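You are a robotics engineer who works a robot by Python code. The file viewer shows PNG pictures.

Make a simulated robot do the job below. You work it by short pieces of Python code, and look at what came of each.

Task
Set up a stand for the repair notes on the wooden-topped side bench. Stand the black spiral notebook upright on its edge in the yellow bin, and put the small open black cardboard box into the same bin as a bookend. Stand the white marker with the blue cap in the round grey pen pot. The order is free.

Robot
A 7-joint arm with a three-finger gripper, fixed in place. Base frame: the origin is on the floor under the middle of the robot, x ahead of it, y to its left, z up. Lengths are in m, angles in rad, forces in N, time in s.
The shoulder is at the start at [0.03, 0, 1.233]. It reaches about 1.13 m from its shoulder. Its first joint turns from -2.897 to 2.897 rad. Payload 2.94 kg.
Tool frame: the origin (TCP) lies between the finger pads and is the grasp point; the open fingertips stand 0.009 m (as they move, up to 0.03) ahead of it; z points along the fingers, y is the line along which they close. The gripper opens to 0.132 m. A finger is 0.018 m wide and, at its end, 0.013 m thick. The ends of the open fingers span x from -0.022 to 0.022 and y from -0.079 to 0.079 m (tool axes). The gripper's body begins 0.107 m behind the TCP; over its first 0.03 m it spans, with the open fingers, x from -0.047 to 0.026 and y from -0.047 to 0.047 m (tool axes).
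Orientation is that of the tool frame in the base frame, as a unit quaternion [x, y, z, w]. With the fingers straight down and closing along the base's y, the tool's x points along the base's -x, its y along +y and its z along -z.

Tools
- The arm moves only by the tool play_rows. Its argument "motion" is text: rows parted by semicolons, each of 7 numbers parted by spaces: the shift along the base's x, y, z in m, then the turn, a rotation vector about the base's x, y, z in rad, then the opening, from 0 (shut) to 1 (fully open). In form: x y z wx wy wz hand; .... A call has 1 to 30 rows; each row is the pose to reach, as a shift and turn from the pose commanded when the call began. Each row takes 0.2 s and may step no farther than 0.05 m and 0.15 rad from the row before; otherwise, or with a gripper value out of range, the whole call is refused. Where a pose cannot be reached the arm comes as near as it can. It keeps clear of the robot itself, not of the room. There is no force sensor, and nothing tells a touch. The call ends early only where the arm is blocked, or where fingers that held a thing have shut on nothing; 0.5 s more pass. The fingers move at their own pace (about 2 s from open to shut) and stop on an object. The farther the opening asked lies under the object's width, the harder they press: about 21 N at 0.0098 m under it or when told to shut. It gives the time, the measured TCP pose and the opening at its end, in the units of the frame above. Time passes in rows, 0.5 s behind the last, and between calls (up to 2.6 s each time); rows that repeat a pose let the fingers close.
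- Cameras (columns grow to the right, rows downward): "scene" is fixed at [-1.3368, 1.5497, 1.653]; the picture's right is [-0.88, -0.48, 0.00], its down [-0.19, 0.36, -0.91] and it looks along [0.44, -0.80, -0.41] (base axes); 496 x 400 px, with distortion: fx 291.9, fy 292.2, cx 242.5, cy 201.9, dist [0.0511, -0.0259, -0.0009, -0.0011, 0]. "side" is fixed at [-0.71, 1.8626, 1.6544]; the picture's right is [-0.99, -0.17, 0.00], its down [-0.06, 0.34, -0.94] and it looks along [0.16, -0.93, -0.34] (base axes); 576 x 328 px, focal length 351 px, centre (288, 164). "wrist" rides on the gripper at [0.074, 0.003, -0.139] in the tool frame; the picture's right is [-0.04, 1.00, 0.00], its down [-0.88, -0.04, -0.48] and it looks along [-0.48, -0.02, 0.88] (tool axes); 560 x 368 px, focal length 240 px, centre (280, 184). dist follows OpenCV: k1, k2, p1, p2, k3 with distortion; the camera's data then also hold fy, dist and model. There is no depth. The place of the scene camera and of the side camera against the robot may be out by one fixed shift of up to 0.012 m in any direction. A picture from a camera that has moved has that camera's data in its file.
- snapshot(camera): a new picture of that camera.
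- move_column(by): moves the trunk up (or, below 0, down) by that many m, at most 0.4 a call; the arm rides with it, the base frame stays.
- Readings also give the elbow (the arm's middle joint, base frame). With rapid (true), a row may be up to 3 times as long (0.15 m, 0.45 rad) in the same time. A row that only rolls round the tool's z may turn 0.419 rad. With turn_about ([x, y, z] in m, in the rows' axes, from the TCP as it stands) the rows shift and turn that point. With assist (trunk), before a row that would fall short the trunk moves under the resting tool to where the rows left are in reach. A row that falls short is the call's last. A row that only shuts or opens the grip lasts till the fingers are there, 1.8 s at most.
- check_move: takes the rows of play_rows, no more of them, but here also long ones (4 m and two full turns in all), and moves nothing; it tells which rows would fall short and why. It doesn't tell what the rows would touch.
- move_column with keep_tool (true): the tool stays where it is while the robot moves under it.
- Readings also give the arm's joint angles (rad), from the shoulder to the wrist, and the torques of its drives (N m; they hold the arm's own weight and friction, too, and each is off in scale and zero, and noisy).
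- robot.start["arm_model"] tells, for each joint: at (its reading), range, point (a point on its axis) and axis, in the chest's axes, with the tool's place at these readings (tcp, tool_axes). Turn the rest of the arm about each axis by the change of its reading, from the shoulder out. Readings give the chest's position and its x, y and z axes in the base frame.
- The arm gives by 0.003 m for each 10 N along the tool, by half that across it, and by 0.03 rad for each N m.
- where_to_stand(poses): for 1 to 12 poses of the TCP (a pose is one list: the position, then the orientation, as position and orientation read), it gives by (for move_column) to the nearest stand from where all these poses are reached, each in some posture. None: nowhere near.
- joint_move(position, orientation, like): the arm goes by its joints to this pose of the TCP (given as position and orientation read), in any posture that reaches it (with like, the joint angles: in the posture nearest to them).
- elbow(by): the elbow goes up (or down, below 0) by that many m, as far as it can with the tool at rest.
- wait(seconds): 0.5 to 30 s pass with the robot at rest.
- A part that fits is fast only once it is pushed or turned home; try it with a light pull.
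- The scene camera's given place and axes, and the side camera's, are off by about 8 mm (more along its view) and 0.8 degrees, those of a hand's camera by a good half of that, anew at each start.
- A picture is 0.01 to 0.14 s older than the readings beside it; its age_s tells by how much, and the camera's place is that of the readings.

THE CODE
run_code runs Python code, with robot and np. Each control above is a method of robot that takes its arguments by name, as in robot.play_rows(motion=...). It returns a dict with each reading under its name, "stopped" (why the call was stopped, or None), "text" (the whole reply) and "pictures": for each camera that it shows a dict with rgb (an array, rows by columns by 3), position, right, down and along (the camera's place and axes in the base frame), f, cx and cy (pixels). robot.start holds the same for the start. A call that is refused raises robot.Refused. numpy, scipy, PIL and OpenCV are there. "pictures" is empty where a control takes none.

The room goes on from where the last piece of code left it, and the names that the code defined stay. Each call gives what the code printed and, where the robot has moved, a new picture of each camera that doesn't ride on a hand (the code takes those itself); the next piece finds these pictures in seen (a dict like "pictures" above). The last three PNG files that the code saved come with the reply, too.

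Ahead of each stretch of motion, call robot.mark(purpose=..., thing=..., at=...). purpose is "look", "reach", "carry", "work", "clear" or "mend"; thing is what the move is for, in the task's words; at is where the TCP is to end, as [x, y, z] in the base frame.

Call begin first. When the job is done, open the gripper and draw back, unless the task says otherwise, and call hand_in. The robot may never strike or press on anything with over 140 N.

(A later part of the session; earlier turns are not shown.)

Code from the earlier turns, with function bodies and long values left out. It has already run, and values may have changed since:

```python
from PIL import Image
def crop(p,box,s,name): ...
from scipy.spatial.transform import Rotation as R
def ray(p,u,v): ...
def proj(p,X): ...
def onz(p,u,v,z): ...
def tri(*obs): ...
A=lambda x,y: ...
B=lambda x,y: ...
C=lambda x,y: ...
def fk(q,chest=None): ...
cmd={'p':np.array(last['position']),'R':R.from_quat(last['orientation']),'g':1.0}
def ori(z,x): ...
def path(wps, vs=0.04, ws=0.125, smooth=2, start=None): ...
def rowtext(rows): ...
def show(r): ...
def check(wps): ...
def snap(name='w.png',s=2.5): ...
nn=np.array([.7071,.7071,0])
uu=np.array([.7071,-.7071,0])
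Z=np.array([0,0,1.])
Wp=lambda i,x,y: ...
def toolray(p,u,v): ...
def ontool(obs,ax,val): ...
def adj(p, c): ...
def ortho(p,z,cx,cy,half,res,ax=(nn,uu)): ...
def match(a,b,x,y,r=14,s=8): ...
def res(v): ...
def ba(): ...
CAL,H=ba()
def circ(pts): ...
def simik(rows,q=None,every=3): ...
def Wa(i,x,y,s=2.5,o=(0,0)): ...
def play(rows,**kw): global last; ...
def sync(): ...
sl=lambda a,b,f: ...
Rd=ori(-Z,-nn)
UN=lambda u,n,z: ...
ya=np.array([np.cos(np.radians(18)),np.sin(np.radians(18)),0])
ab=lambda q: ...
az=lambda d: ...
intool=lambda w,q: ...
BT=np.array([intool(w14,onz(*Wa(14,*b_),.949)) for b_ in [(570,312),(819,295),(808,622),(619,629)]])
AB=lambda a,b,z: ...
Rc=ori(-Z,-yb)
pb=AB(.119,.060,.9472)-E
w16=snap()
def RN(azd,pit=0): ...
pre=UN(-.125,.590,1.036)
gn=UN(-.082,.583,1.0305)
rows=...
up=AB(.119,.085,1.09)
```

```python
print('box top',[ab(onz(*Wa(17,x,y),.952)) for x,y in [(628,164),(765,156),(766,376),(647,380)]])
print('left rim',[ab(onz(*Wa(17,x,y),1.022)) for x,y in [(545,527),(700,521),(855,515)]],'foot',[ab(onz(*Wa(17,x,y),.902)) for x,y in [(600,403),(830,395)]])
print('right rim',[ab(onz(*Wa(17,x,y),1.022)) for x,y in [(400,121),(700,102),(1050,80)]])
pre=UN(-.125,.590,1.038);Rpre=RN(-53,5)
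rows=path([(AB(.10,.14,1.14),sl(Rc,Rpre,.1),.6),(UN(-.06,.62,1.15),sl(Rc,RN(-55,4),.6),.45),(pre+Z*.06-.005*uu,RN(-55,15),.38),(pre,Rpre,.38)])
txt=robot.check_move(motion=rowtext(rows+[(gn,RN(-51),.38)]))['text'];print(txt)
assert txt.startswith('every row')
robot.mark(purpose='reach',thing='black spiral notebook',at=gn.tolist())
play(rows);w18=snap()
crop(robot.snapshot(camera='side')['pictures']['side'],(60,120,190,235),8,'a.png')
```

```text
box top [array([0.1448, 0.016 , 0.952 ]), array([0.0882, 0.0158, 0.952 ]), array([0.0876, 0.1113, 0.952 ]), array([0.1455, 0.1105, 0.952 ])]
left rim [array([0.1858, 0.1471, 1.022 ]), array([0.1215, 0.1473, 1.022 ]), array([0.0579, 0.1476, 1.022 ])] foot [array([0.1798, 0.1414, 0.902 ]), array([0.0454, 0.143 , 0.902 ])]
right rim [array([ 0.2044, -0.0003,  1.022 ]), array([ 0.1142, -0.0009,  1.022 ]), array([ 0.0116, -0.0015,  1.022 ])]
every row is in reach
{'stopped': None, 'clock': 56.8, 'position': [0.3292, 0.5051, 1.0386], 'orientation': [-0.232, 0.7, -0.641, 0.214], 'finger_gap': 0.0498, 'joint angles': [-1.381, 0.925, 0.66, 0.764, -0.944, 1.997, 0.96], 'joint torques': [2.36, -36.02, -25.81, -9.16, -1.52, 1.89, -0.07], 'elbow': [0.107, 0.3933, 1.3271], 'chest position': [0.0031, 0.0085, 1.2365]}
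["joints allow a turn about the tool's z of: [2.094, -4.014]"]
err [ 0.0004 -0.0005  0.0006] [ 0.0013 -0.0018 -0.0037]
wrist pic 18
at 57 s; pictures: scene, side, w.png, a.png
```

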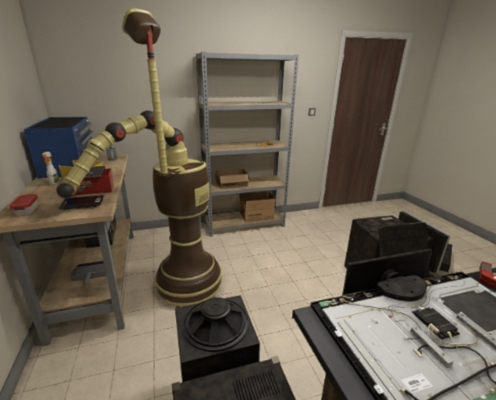

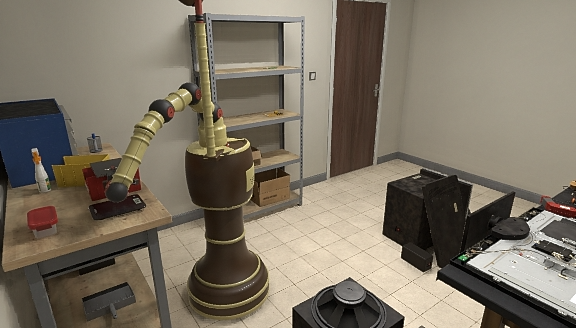

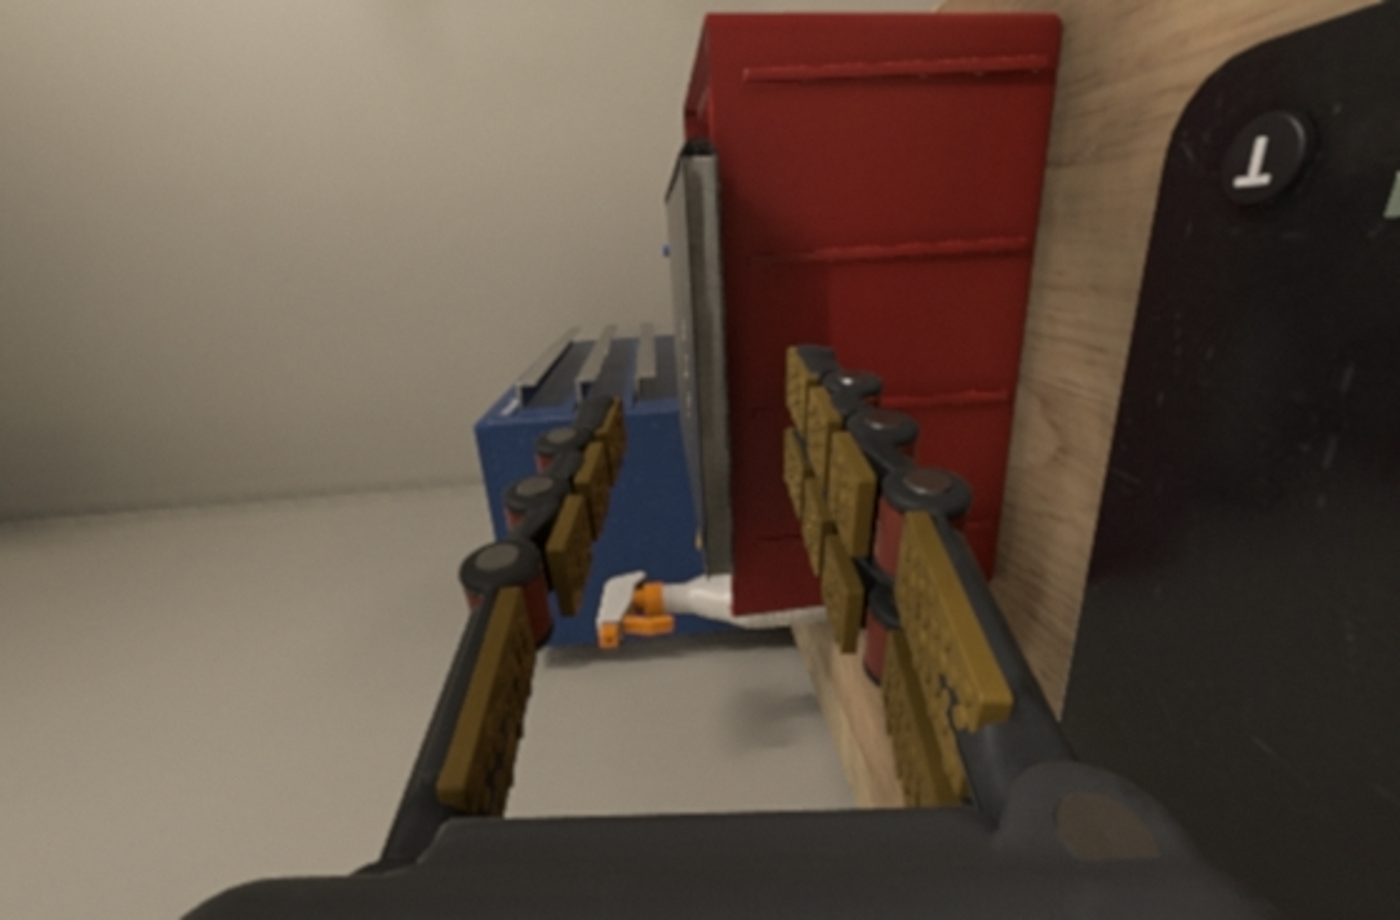

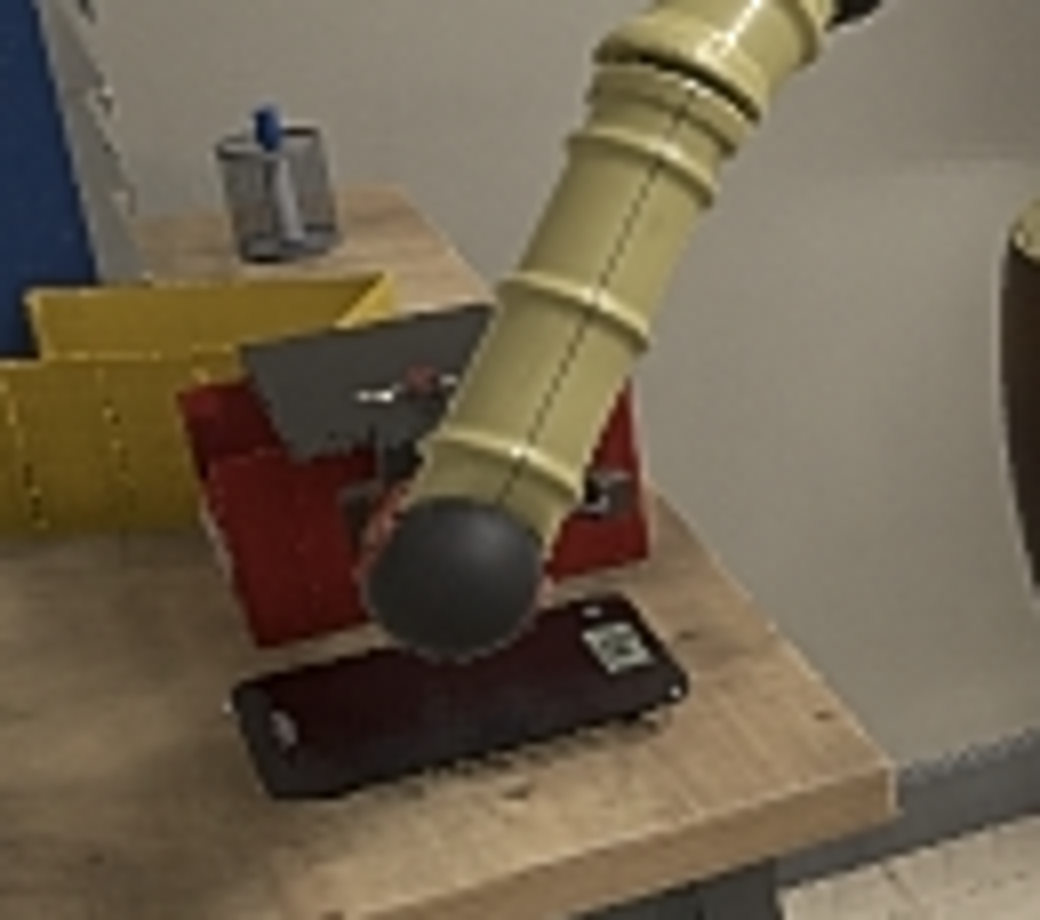

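```python
un=lambda q:np.array([q@uu,q@nn,q[2]])
def onplane(obs,nrm,val):
    o,d=ray(*obs);return o+d*(val-o@nrm)/(d@nrm)
print([un(onplane(Wa(18,x,y),uu,-.074)) for x,y in [(684,157),(718,155),(698,400),(727,400),(708,575),(732,573)]])
for a_,b_ in [((684,157),Wa(17,1346,760)),((708,575),Wa(12,848,885,5,(345,0))),((733,614),Wa(13,706,75))]:
    q,e=tri(Wa(18,*a_),b_);print(un(q),e)
print('wall foot',[un(onz(*Wa(18,x,y),H)) for x,y in [(1061,30),(1043,170),(1022,330),(1003,490)]])
print('rim',[un(onplane(Wa(18,x,y),uu,-.0467)) for x,y in [(707,17),(709,135),(733,612)]])
crop(w18,(250,40,320,120),12,'a.png')
```

```text
[array([-0.074 ,  0.5101,  1.0338]), array([-0.074 ,  0.51  ,  1.0236]), array([-0.074 ,  0.5845,  1.0337]), array([-0.074 ,  0.5852,  1.0238]), array([-0.074 ,  0.6525,  1.0336]), array([-0.074 ,  0.6526,  1.0244])]
[-0.0765  0.5091  1.0351] [0.0018 0.0018]
[-0.0759  0.653   1.035 ] [0.0019 0.0019]
[-0.0447  0.6951  1.0212] [0.0034 0.0034]
wall foot [array([-0.0381,  0.472 ,  0.899 ]), array([-0.038 ,  0.5157,  0.899 ]), array([-0.0376,  0.5742,  0.899 ]), array([-0.0387,  0.6438,  0.899 ])]
rim [array([-0.0467,  0.4672,  1.0223]), array([-0.0467,  0.5005,  1.0233]), array([-0.0467,  0.6885,  1.0218])]
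at 57 s; pictures: a.png
```

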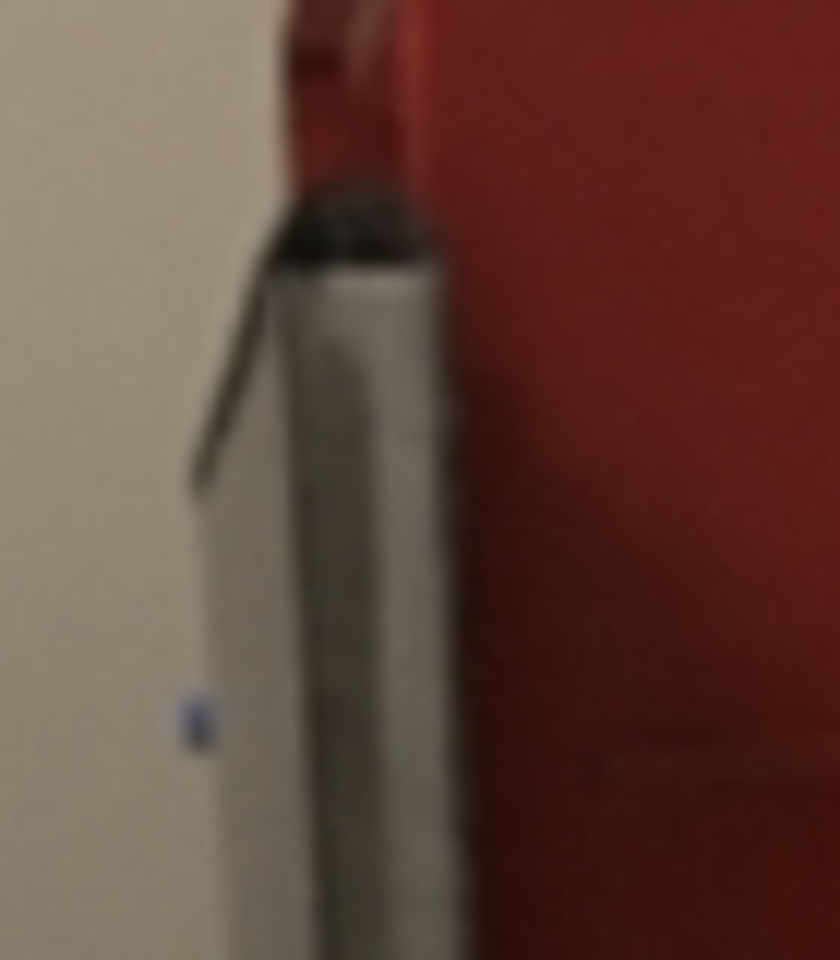

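```python
Rn=RN(-51);gn=UN(-.082,.584,1.0286)-np.array([.0005,-.0005,.0004])
play(path([(gn,Rn,.27)],vs=.014)+[(gn,Rn,0)])
w19=snap();print(un(w19['tp']))
```

```text
{'stopped': None, 'clock': 59.5, 'position': [0.3567, 0.4706, 1.0318], 'orientation': [0.234, -0.665, 0.668, -0.235], 'finger_gap': 0.0127, 'joint angles': [-1.342, 0.899, 0.716, 0.836, -1.028, 1.977, 0.998], 'joint torques': [1.92, -30.15, -21.77, -7.81, -0.21, -0.33, -0.06], 'elbow': [0.1219, 0.3865, 1.3265], 'chest position': [0.002, 0.006, 1.2381]}
["joints allow a turn about the tool's z of: [2.094, -4.014]"]
err [ 0.0022 -0.0008  0.0036] [-0.0035 -0.0028 -0.0041]
wrist pic 19
[-0.0805  0.585   1.0318]
at 60 s; pictures: scene, side, w.png
```

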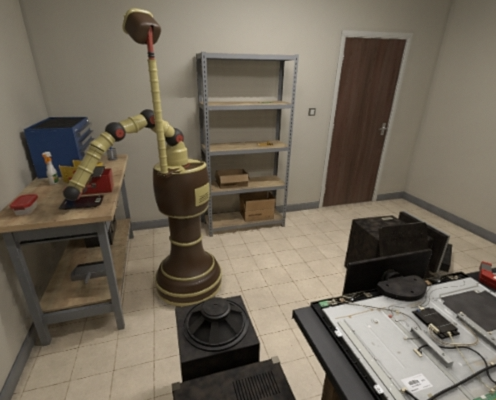

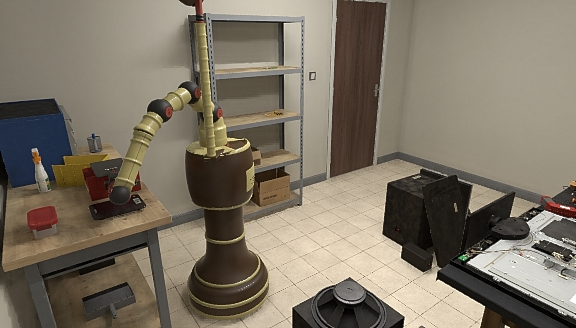

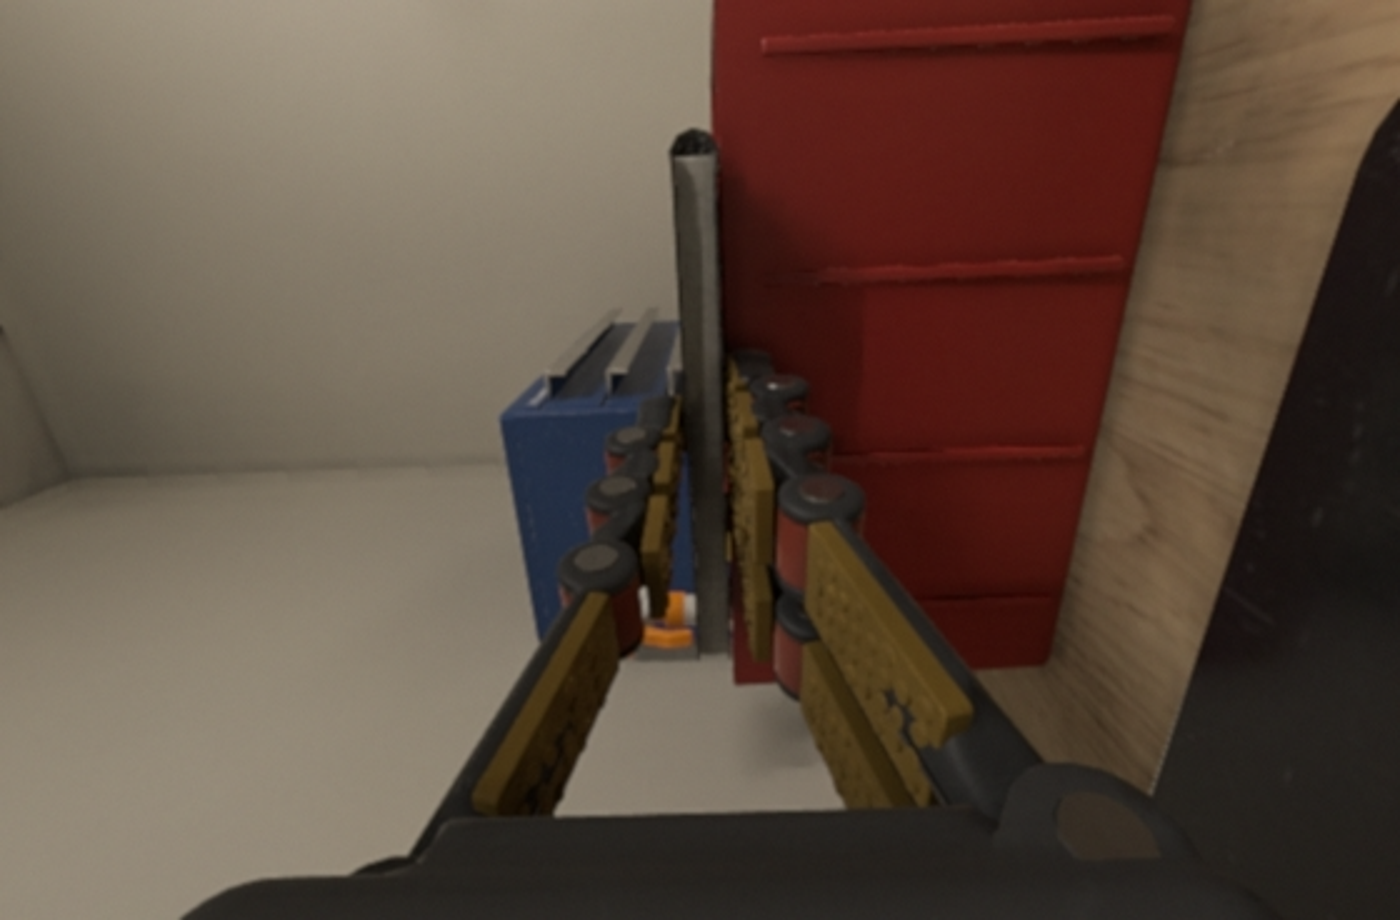

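```python
print('bottle head',[ab(onz(*Wa(17,x,y),1.11)) for x,y in [(195,608),(85,720),(340,830)]],ab(tri(Wa(17,195,608),Wa(15,183,656))[0]))
print([un(onplane(Wa(19,x,y),uu,-.074)) for x,y in [(671,157),(718,155),(698,654),(731,653)]])
PV=UN(.10,.58,1.0225);g0=cmd['p'].copy()
def tilt(th,rise,sh):
    r=R.from_rotvec(nn*np.radians(th));return (PV+r.apply(g0-PV)+Z*rise+uu*sh,r*Rn,0)
F0=UN(.135,.579,w19['tp'][2]);FT=Rn.inv().apply(F0-w19['tp']);print('foot in tool',FT)
Rv=R.from_rotvec(Z*np.radians(-27))*R.from_rotvec(nn*np.pi/2)*Rn
hang=AB(.118,.128,1.045)-Rv.apply(FT)
r1=path([tilt(3,.005,-.002),tilt(12,.012,-.006),tilt(30,.028,-.008)],vs=.025,ws=.08)
r2=path([tilt(55,.065,0),(hang+Z*.012,Rv,0),(hang,Rv,0)],vs=.03,ws=.1,start=r1[-1])
print(len(r1),len(r2));txt=robot.check_move(motion=rowtext(r1+r2))['text'];print(txt)
assert txt.startswith('every row')
robot.mark(purpose='carry',thing='black spiral notebook',at=(hang-Z*.142).tolist())
play(r1);w20=snap()
crop(robot.snapshot(camera='side')['pictures']['side'],(60,110,190,225),8,'a.png')
```

```text
bottle head [array([0.2499, 0.1093, 1.11  ]), array([0.3003, 0.1491, 1.11  ]), array([0.2441, 0.2055, 1.11  ])] [0.2888 0.1377 1.0759]
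[array([-0.074 ,  0.5105,  1.0339]), array([-0.074 ,  0.5105,  1.0231]), array([-0.074 ,  0.652 ,  1.0337]), array([-0.074 ,  0.6519,  1.0232])]
foot in tool [-0.0166  0.      0.215 ]
9 16
every row is in reach
{'stopped': None, 'clock': 61.8, 'position': [0.3697, 0.4582, 1.1459], 'orientation': [-0.305, 0.81, -0.478, 0.148], 'finger_gap': 0.0133, 'joint angles': [-1.274, 0.386, 0.77, 1.052, -0.792, 1.67, 0.792], 'joint torques': [2.7, -31.67, -28.26, -11.55, -2.28, 2.26, 0.07], 'elbow': [0.1195, 0.2937, 1.4982], 'chest position': [0.0034, 0.0076, 1.2375]}
["joints allow a turn about the tool's z of: [2.269, -3.84]"]
err [ 0.0016  0.0004 -0.0009] [ 0.0018  0.0009 -0.0044]
wrist pic 20
at 62 s; pictures: scene, side, w.png, a.png
```

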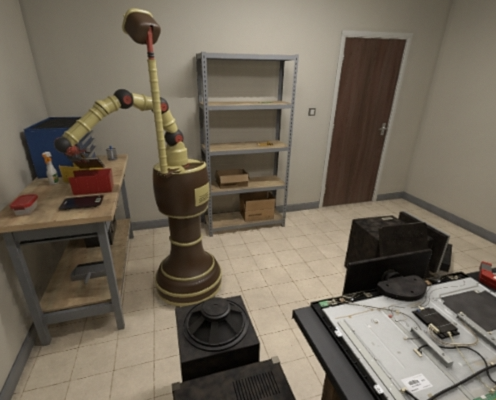

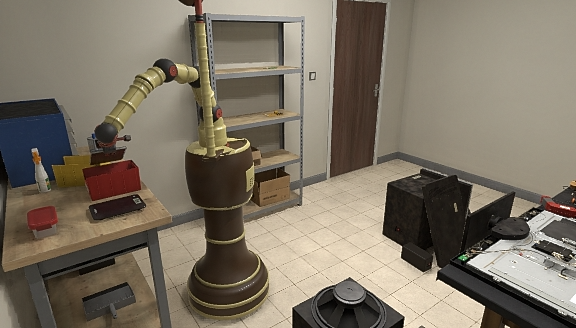

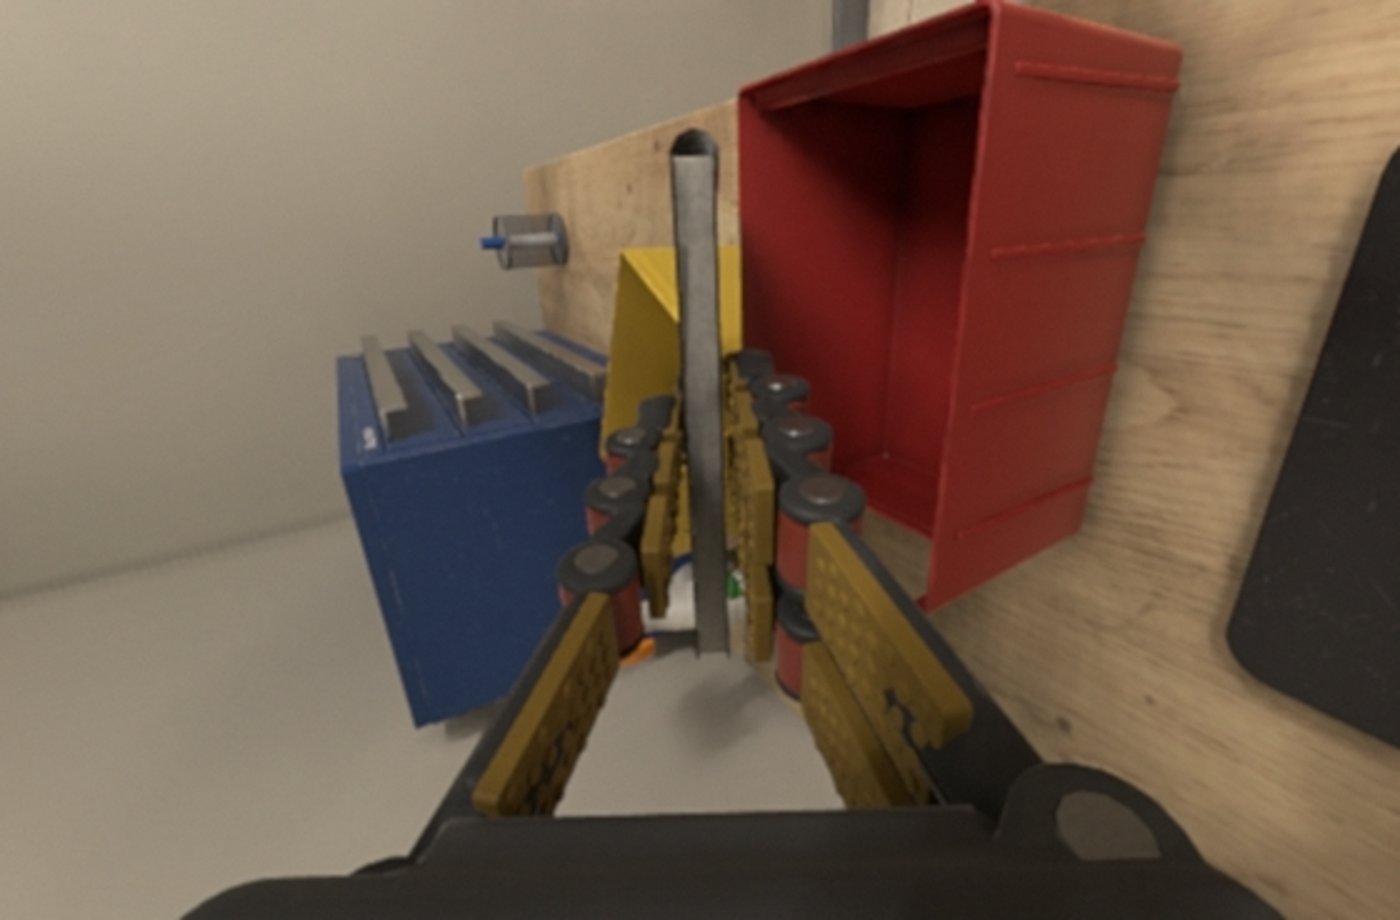

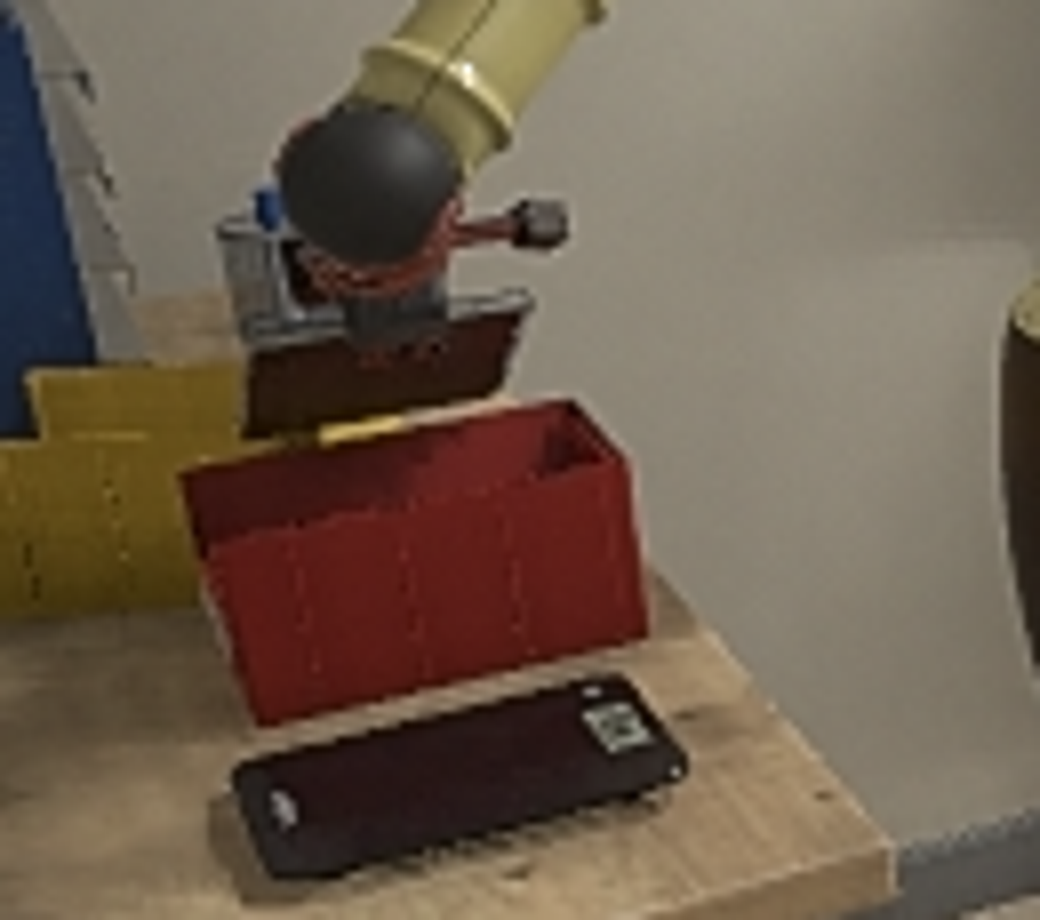

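```python
NC=[Rn.inv().apply(UN(u_,n_,w19['tp'][2])-w19['tp']) for u_,n_ in [(.135,.504),(.135,.654),(-.075,.654),(-.075,.504)]]
print(min((p+r.apply(c))[2] for p,r,g in r2 for c in NC),max(ab(p+r.apply(c))[0] for p,r,g in r2 for c in NC))
play(r2);w21=snap()
print([ab(w21['tp']+w21['tR'].apply(c)) for c in NC])
crop(robot.snapshot(camera='side')['pictures']['side'],(30,95,150,205),9,'a.png')
crop(w21,(230,30,330,130),10,'b.png')
```

```text
1.039771344340505 0.19299928074655118
{'stopped': None, 'clock': 65.7, 'position': [0.6581, 0.3506, 1.262], 'orientation': [-0.157, 0.986, -0.011, -0.051], 'finger_gap': 0.0133, 'joint angles': [-0.504, 0.548, 0.398, 0.696, 0.016, 1.593, 0.187], 'joint torques': [2.72, -36.14, -30.31, -14.08, -0.34, 0.32, 0.0], 'elbow': [0.3096, 0.1546, 1.5235], 'chest position': [0.0072, 0.005, 1.2331]}
["joints allow a turn about the tool's z of: [2.793, -3.142]"]
err [ 0.0017 -0.0015  0.0015] [-0.0052 -0.0022  0.0019]
wrist pic 21
[array([0.0443, 0.1247, 1.0464]), array([0.1943, 0.125 , 1.0465]), array([0.1942, 0.1262, 1.2565]), array([0.0442, 0.1259, 1.2564])]
at 66 s; pictures: scene, side, w.png, a.png, b.png
```

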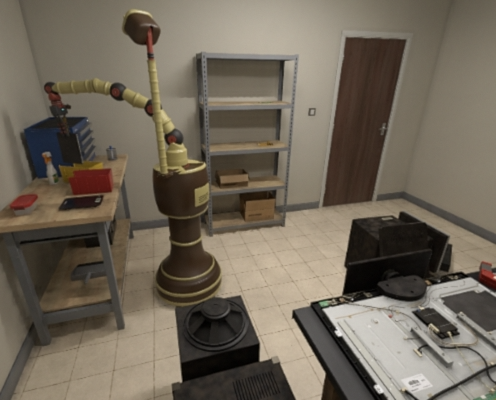

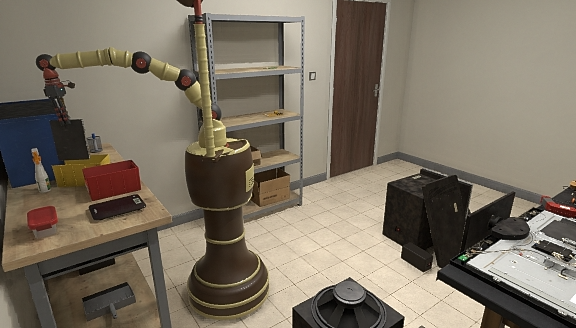

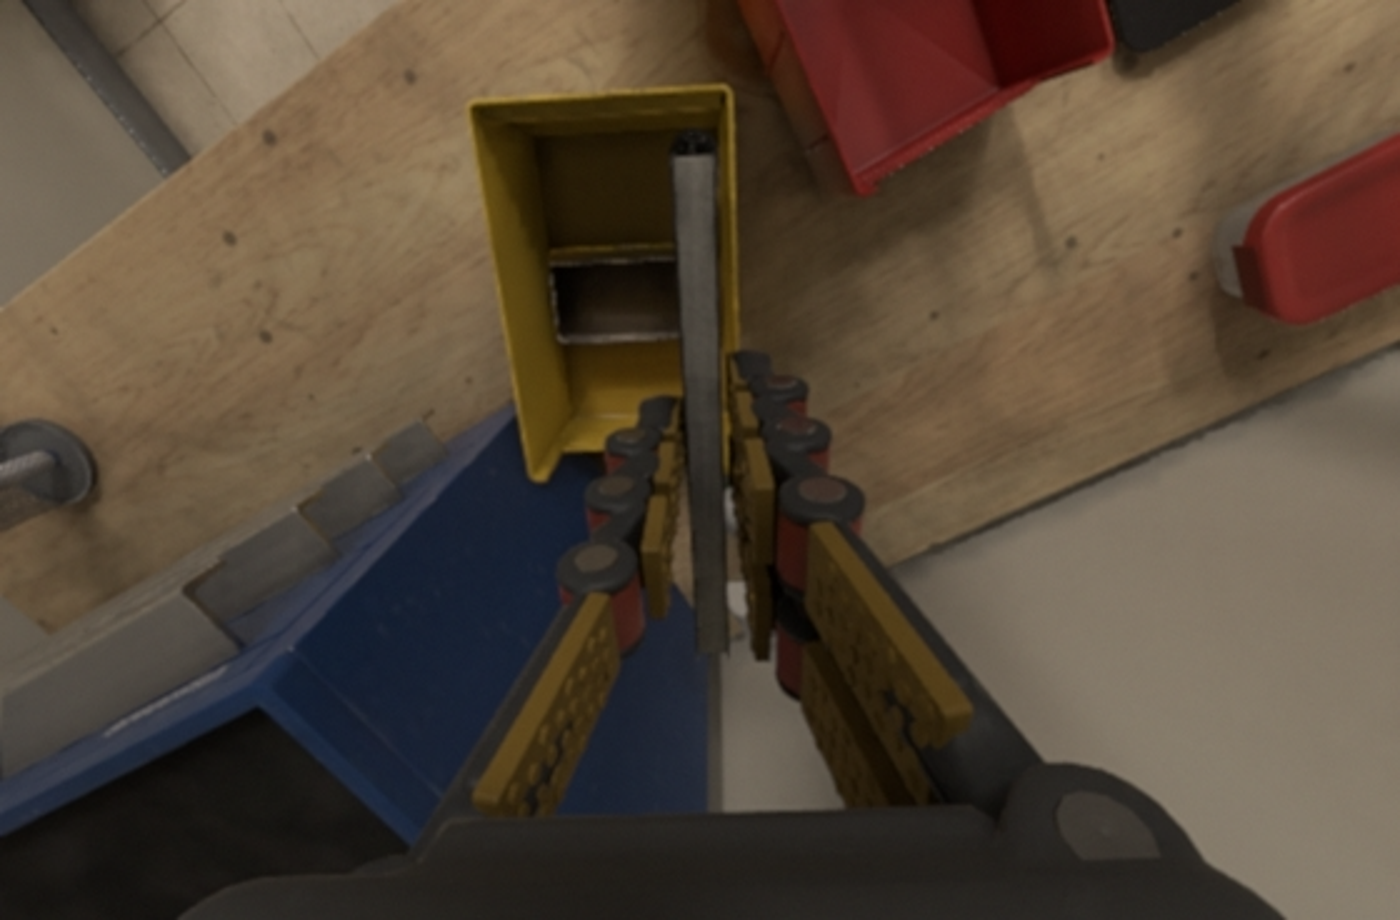

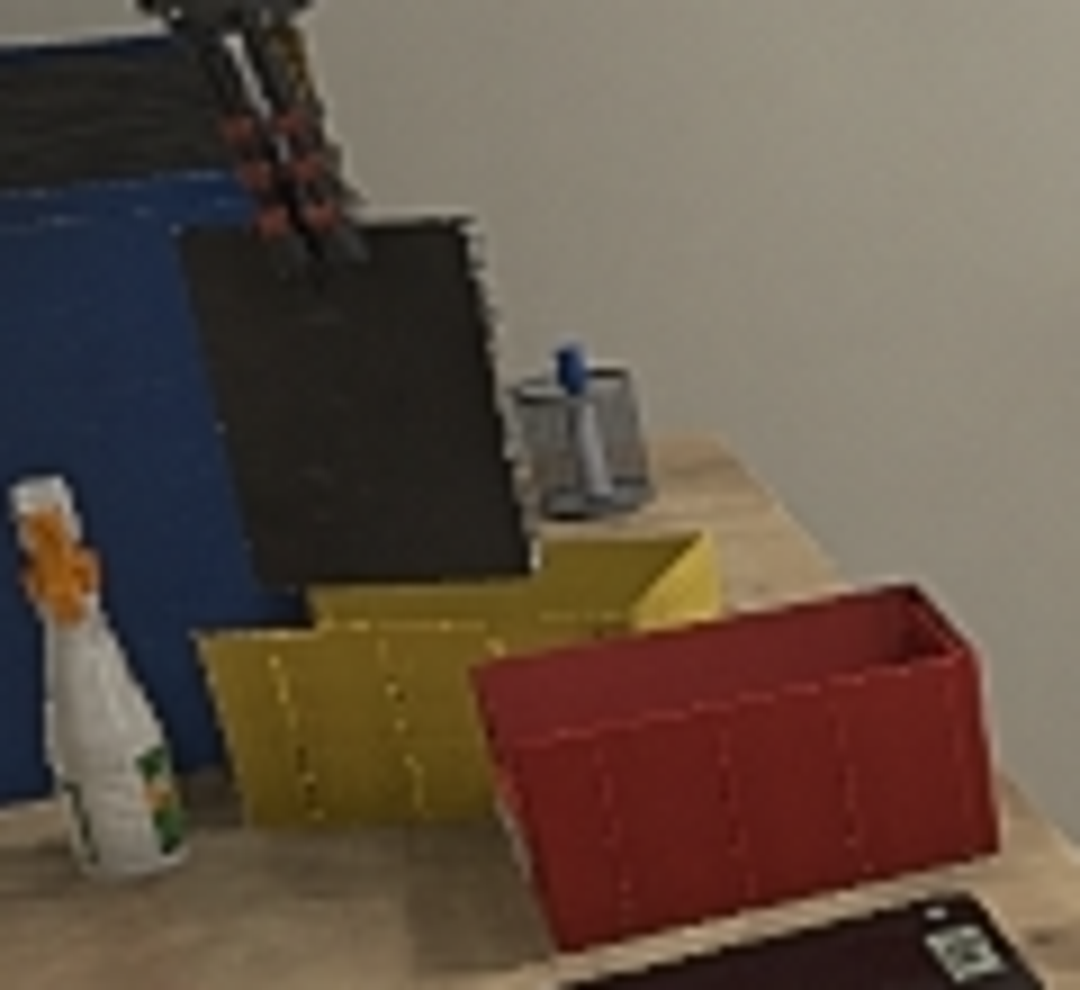

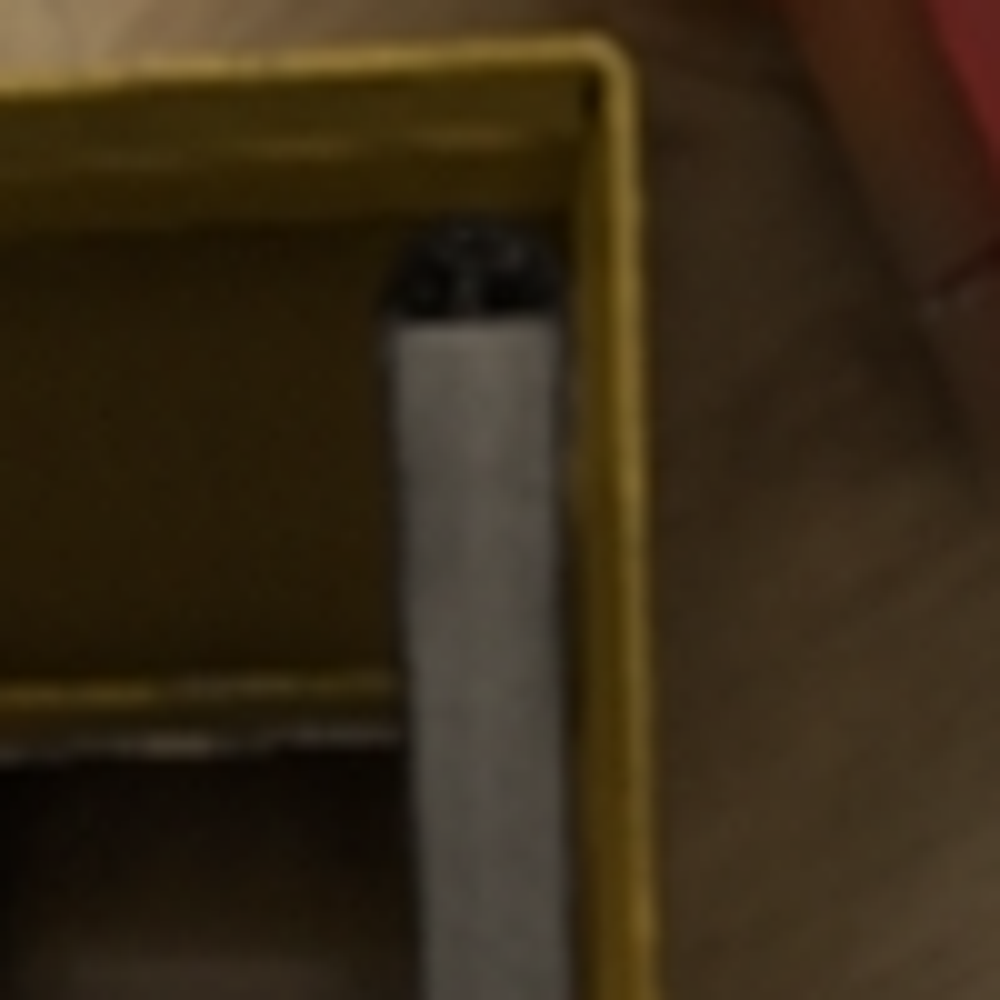

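```python
print('left rim',[ab(onz(*Wa(21,x,y,10,(230,30)),1.022)) for x,y in [(622,100),(632,500),(646,950)]],ab(onz(*Wa(21,737,340),1.022)))
print('left foot',ab(onz(*Wa(21,570,230,10,(230,30)),.902)))
print('right rim',[ab(onz(*Wa(21,x,y),1.022)) for x,y in [(472,110),(501,300),(531,478)]])
print('box',[ab(onz(*Wa(21,x,y),.952)) for x,y in [(551,265),(559,343)]])
print('nb top',[ab(onz(*Wa(21,x,y),1.2565)) for x,y in [(671,157),(717,155),(697,654),(729,653)]])
a21=adj(w21,CAL)
print('vanishing',(proj(a21,a21['position']-Z*100)+.5-[230,30])*10,'foot',(proj(a21,w21['tp']+w21['tR'].apply(NC[0]+[0,.002,0]))+.5-[230,30])*10)
im=np.clip(w21['rgb'][48:70,264:292].astype(float)*3.5,0,255).astype(np.uint8);im2=w20['rgb'][48:70,264:292]
Image.fromarray(np.hstack([im,im2])).resize((1400,550),Image.BICUBIC).save('a.png')
```

```text
left rim [array([0.007 , 0.1489, 1.022 ]), array([0.0581, 0.1492, 1.022 ]), array([0.1231, 0.1501, 1.022 ])] [0.1404 0.1501 1.022 ]
left foot [0.0094 0.144  0.902 ]
right rim [array([0.0059, 0.0042, 1.022 ]), array([0.1095, 0.0031, 1.022 ]), array([0.2314, 0.0038, 1.022 ])]
box [array([0.0945, 0.02  , 0.952 ]), array([0.1509, 0.0184, 0.952 ])]
nb top [array([0.0529, 0.1251, 1.2565]), array([0.0529, 0.1355, 1.2565]), array([0.1921, 0.125 , 1.2565]), array([0.1921, 0.135 , 1.2565])]
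vanishing [518.015  556.6936] foot [471.4672 393.0059]
at 66 s; pictures: a.png
```

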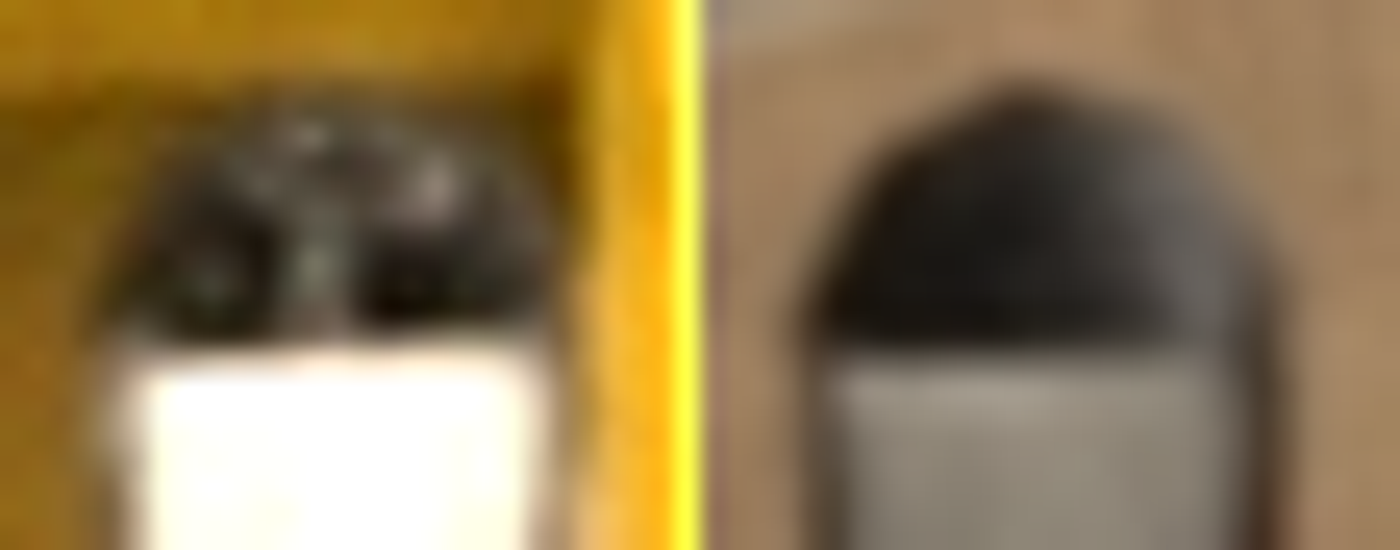

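```python
E=np.array([.0012,-.0008,.0008])
def foot(b,z,lean=0):
    r=R.from_rotvec(-ya*np.radians(lean))*Rv;return (AB(.118,b,z)-r.apply(FT)-E,r,0)
print(ab(foot(.123,.9025,6.5)[0]))
play(path([foot(.1285,1.03),foot(.1295,.96),foot(.129,.93)],vs=.012,smooth=3))
w22=snap()
print([ab(w22['tp']+w22['tR'].apply(c)) for c in NC])
crop(robot.snapshot(camera='side')['pictures']['side'],(30,95,150,205),9,'a.png')
```

```text
[0.1231 0.1485 1.1159]
{'stopped': None, 'clock': 68.8, 'position': [0.655, 0.3528, 1.1449], 'orientation': [-0.157, 0.986, -0.008, -0.051], 'finger_gap': 0.0133, 'joint angles': [-0.504, 0.536, 0.525, 0.806, 0.019, 1.368, 0.185], 'joint torques': [1.75, -35.57, -30.61, -13.99, -0.03, 0.31, 0.06], 'elbow': [0.3183, 0.16, 1.4983], 'chest position': [0.0075, 0.0049, 1.2331]}
["joints allow a turn about the tool's z of: [2.793, -3.142]"]
err [ 0.0001 -0.001   0.0002] [ 0.0007 -0.0013  0.0016]
wrist pic 22
[array([0.0422, 0.1291, 0.9292]), array([0.1922, 0.1293, 0.9295]), array([0.1919, 0.1292, 1.1395]), array([0.0419, 0.129 , 1.1392])]
at 69 s; pictures: scene, side, w.png, a.png
```

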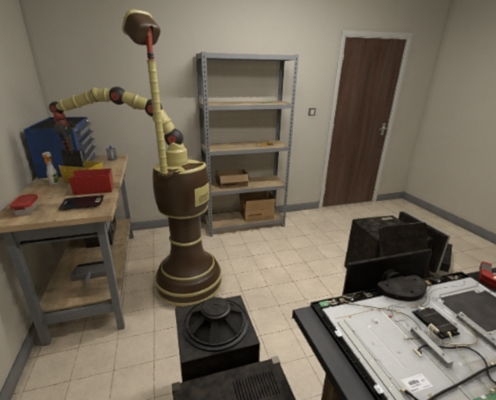

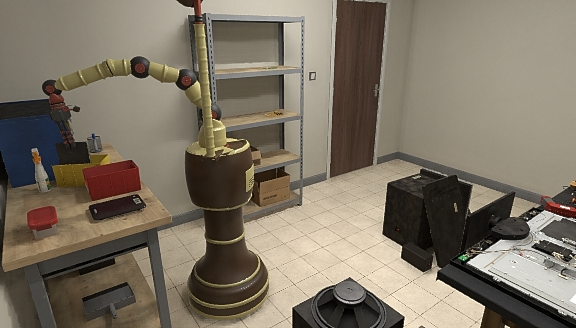

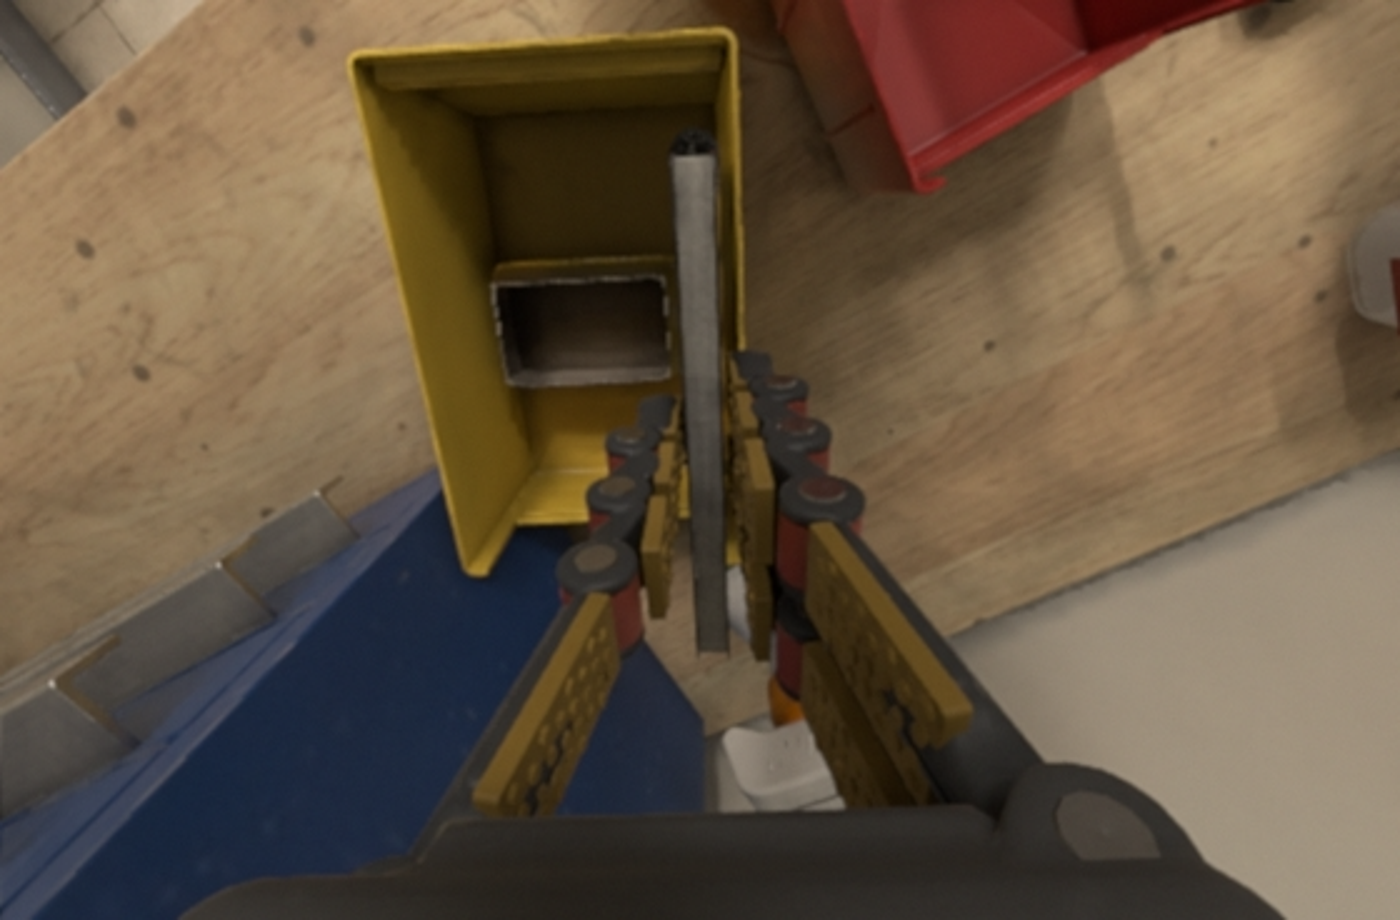

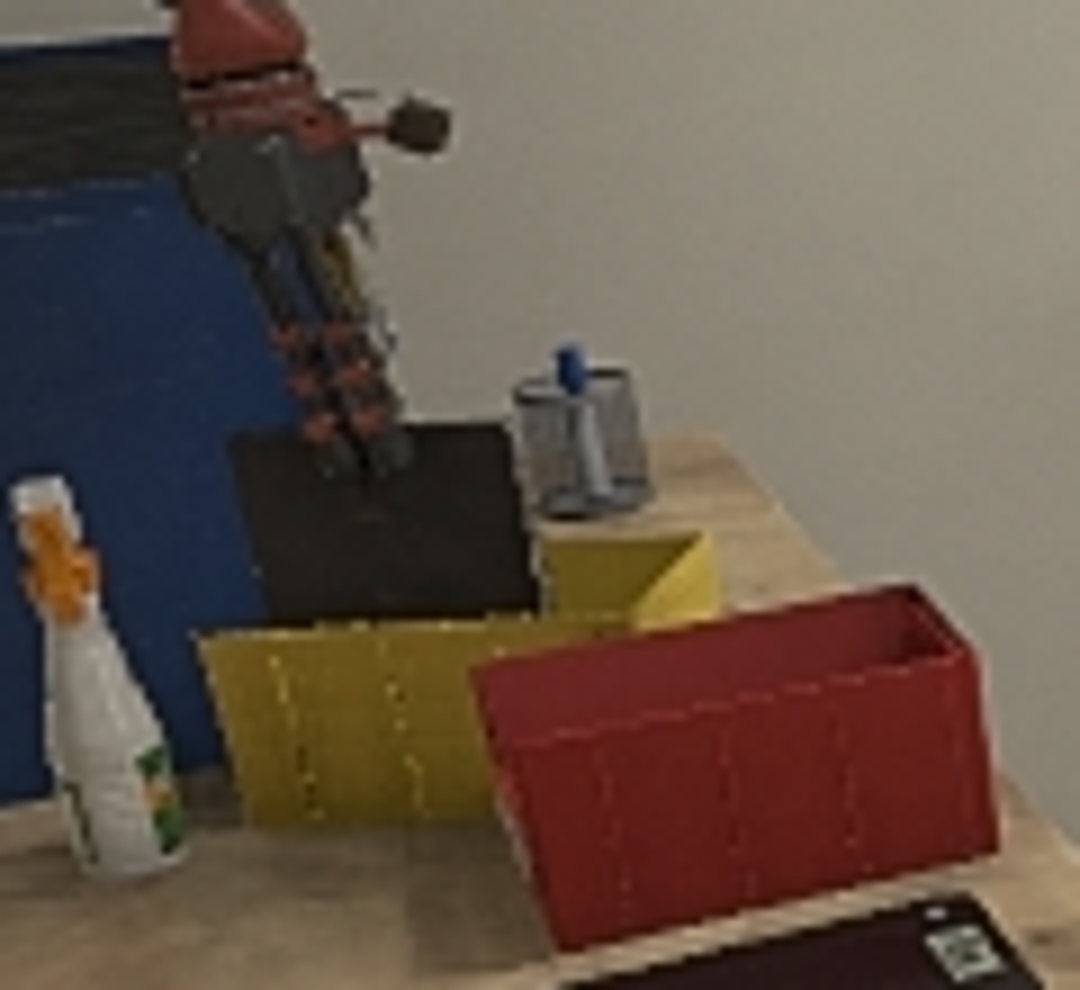

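```python
print('box',[ab(onz(*Wa(22,x,y),.952)) for x,y in [(494,283),(666,277),(669,377),(508,386)]],'rim',[ab(onz(*Wa(22,x,y),1.022)) for x,y in [(736,130),(742,340)]],'nb',ab(onz(*Wa(22,694,156),1.139)))
E=np.array([.0004,-.0008,.0003])
play(path([foot(.125,.912,5),foot(.124,.9022,6)],vs=.008,ws=.03,smooth=2))
w23=snap()
print([ab(w23['tp']+w23['tR'].apply(c)) for c in NC])
```

```text
box [array([0.0918, 0.0174, 0.952 ]), array([0.0924, 0.1112, 0.952 ]), array([0.1478, 0.1095, 0.952 ]), array([0.1495, 0.0157, 0.952 ])] rim [array([0.0317, 0.1468, 1.022 ]), array([0.1146, 0.1479, 1.022 ])] nb [0.0498 0.131  1.139 ]
{'stopped': None, 'clock': 70.4, 'position': [0.6526, 0.3696, 1.1207], 'orientation': [-0.155, 0.985, -0.059, -0.044], 'finger_gap': 0.0133, 'joint angles': [-0.562, 0.593, 0.518, 0.782, -0.073, 1.372, 0.271], 'joint torques': [-0.12, -32.1, -26.43, -11.17, 0.46, 0.49, 0.19], 'elbow': [0.3199, 0.1816, 1.4808], 'chest position': [0.0069, 0.0046, 1.2332]}
["joints allow a turn about the tool's z of: [2.618, -3.142]"]
err [ 0.0024 -0.0009  0.0044] [0.0015 0.0016 0.0033]
wrist pic 23
[array([0.0447, 0.1235, 0.9064]), array([0.1947, 0.124 , 0.9062]), array([0.1948, 0.1455, 1.1151]), array([0.0448, 0.145 , 1.1153])]
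at 70 s; pictures: scene, side, w.png
```

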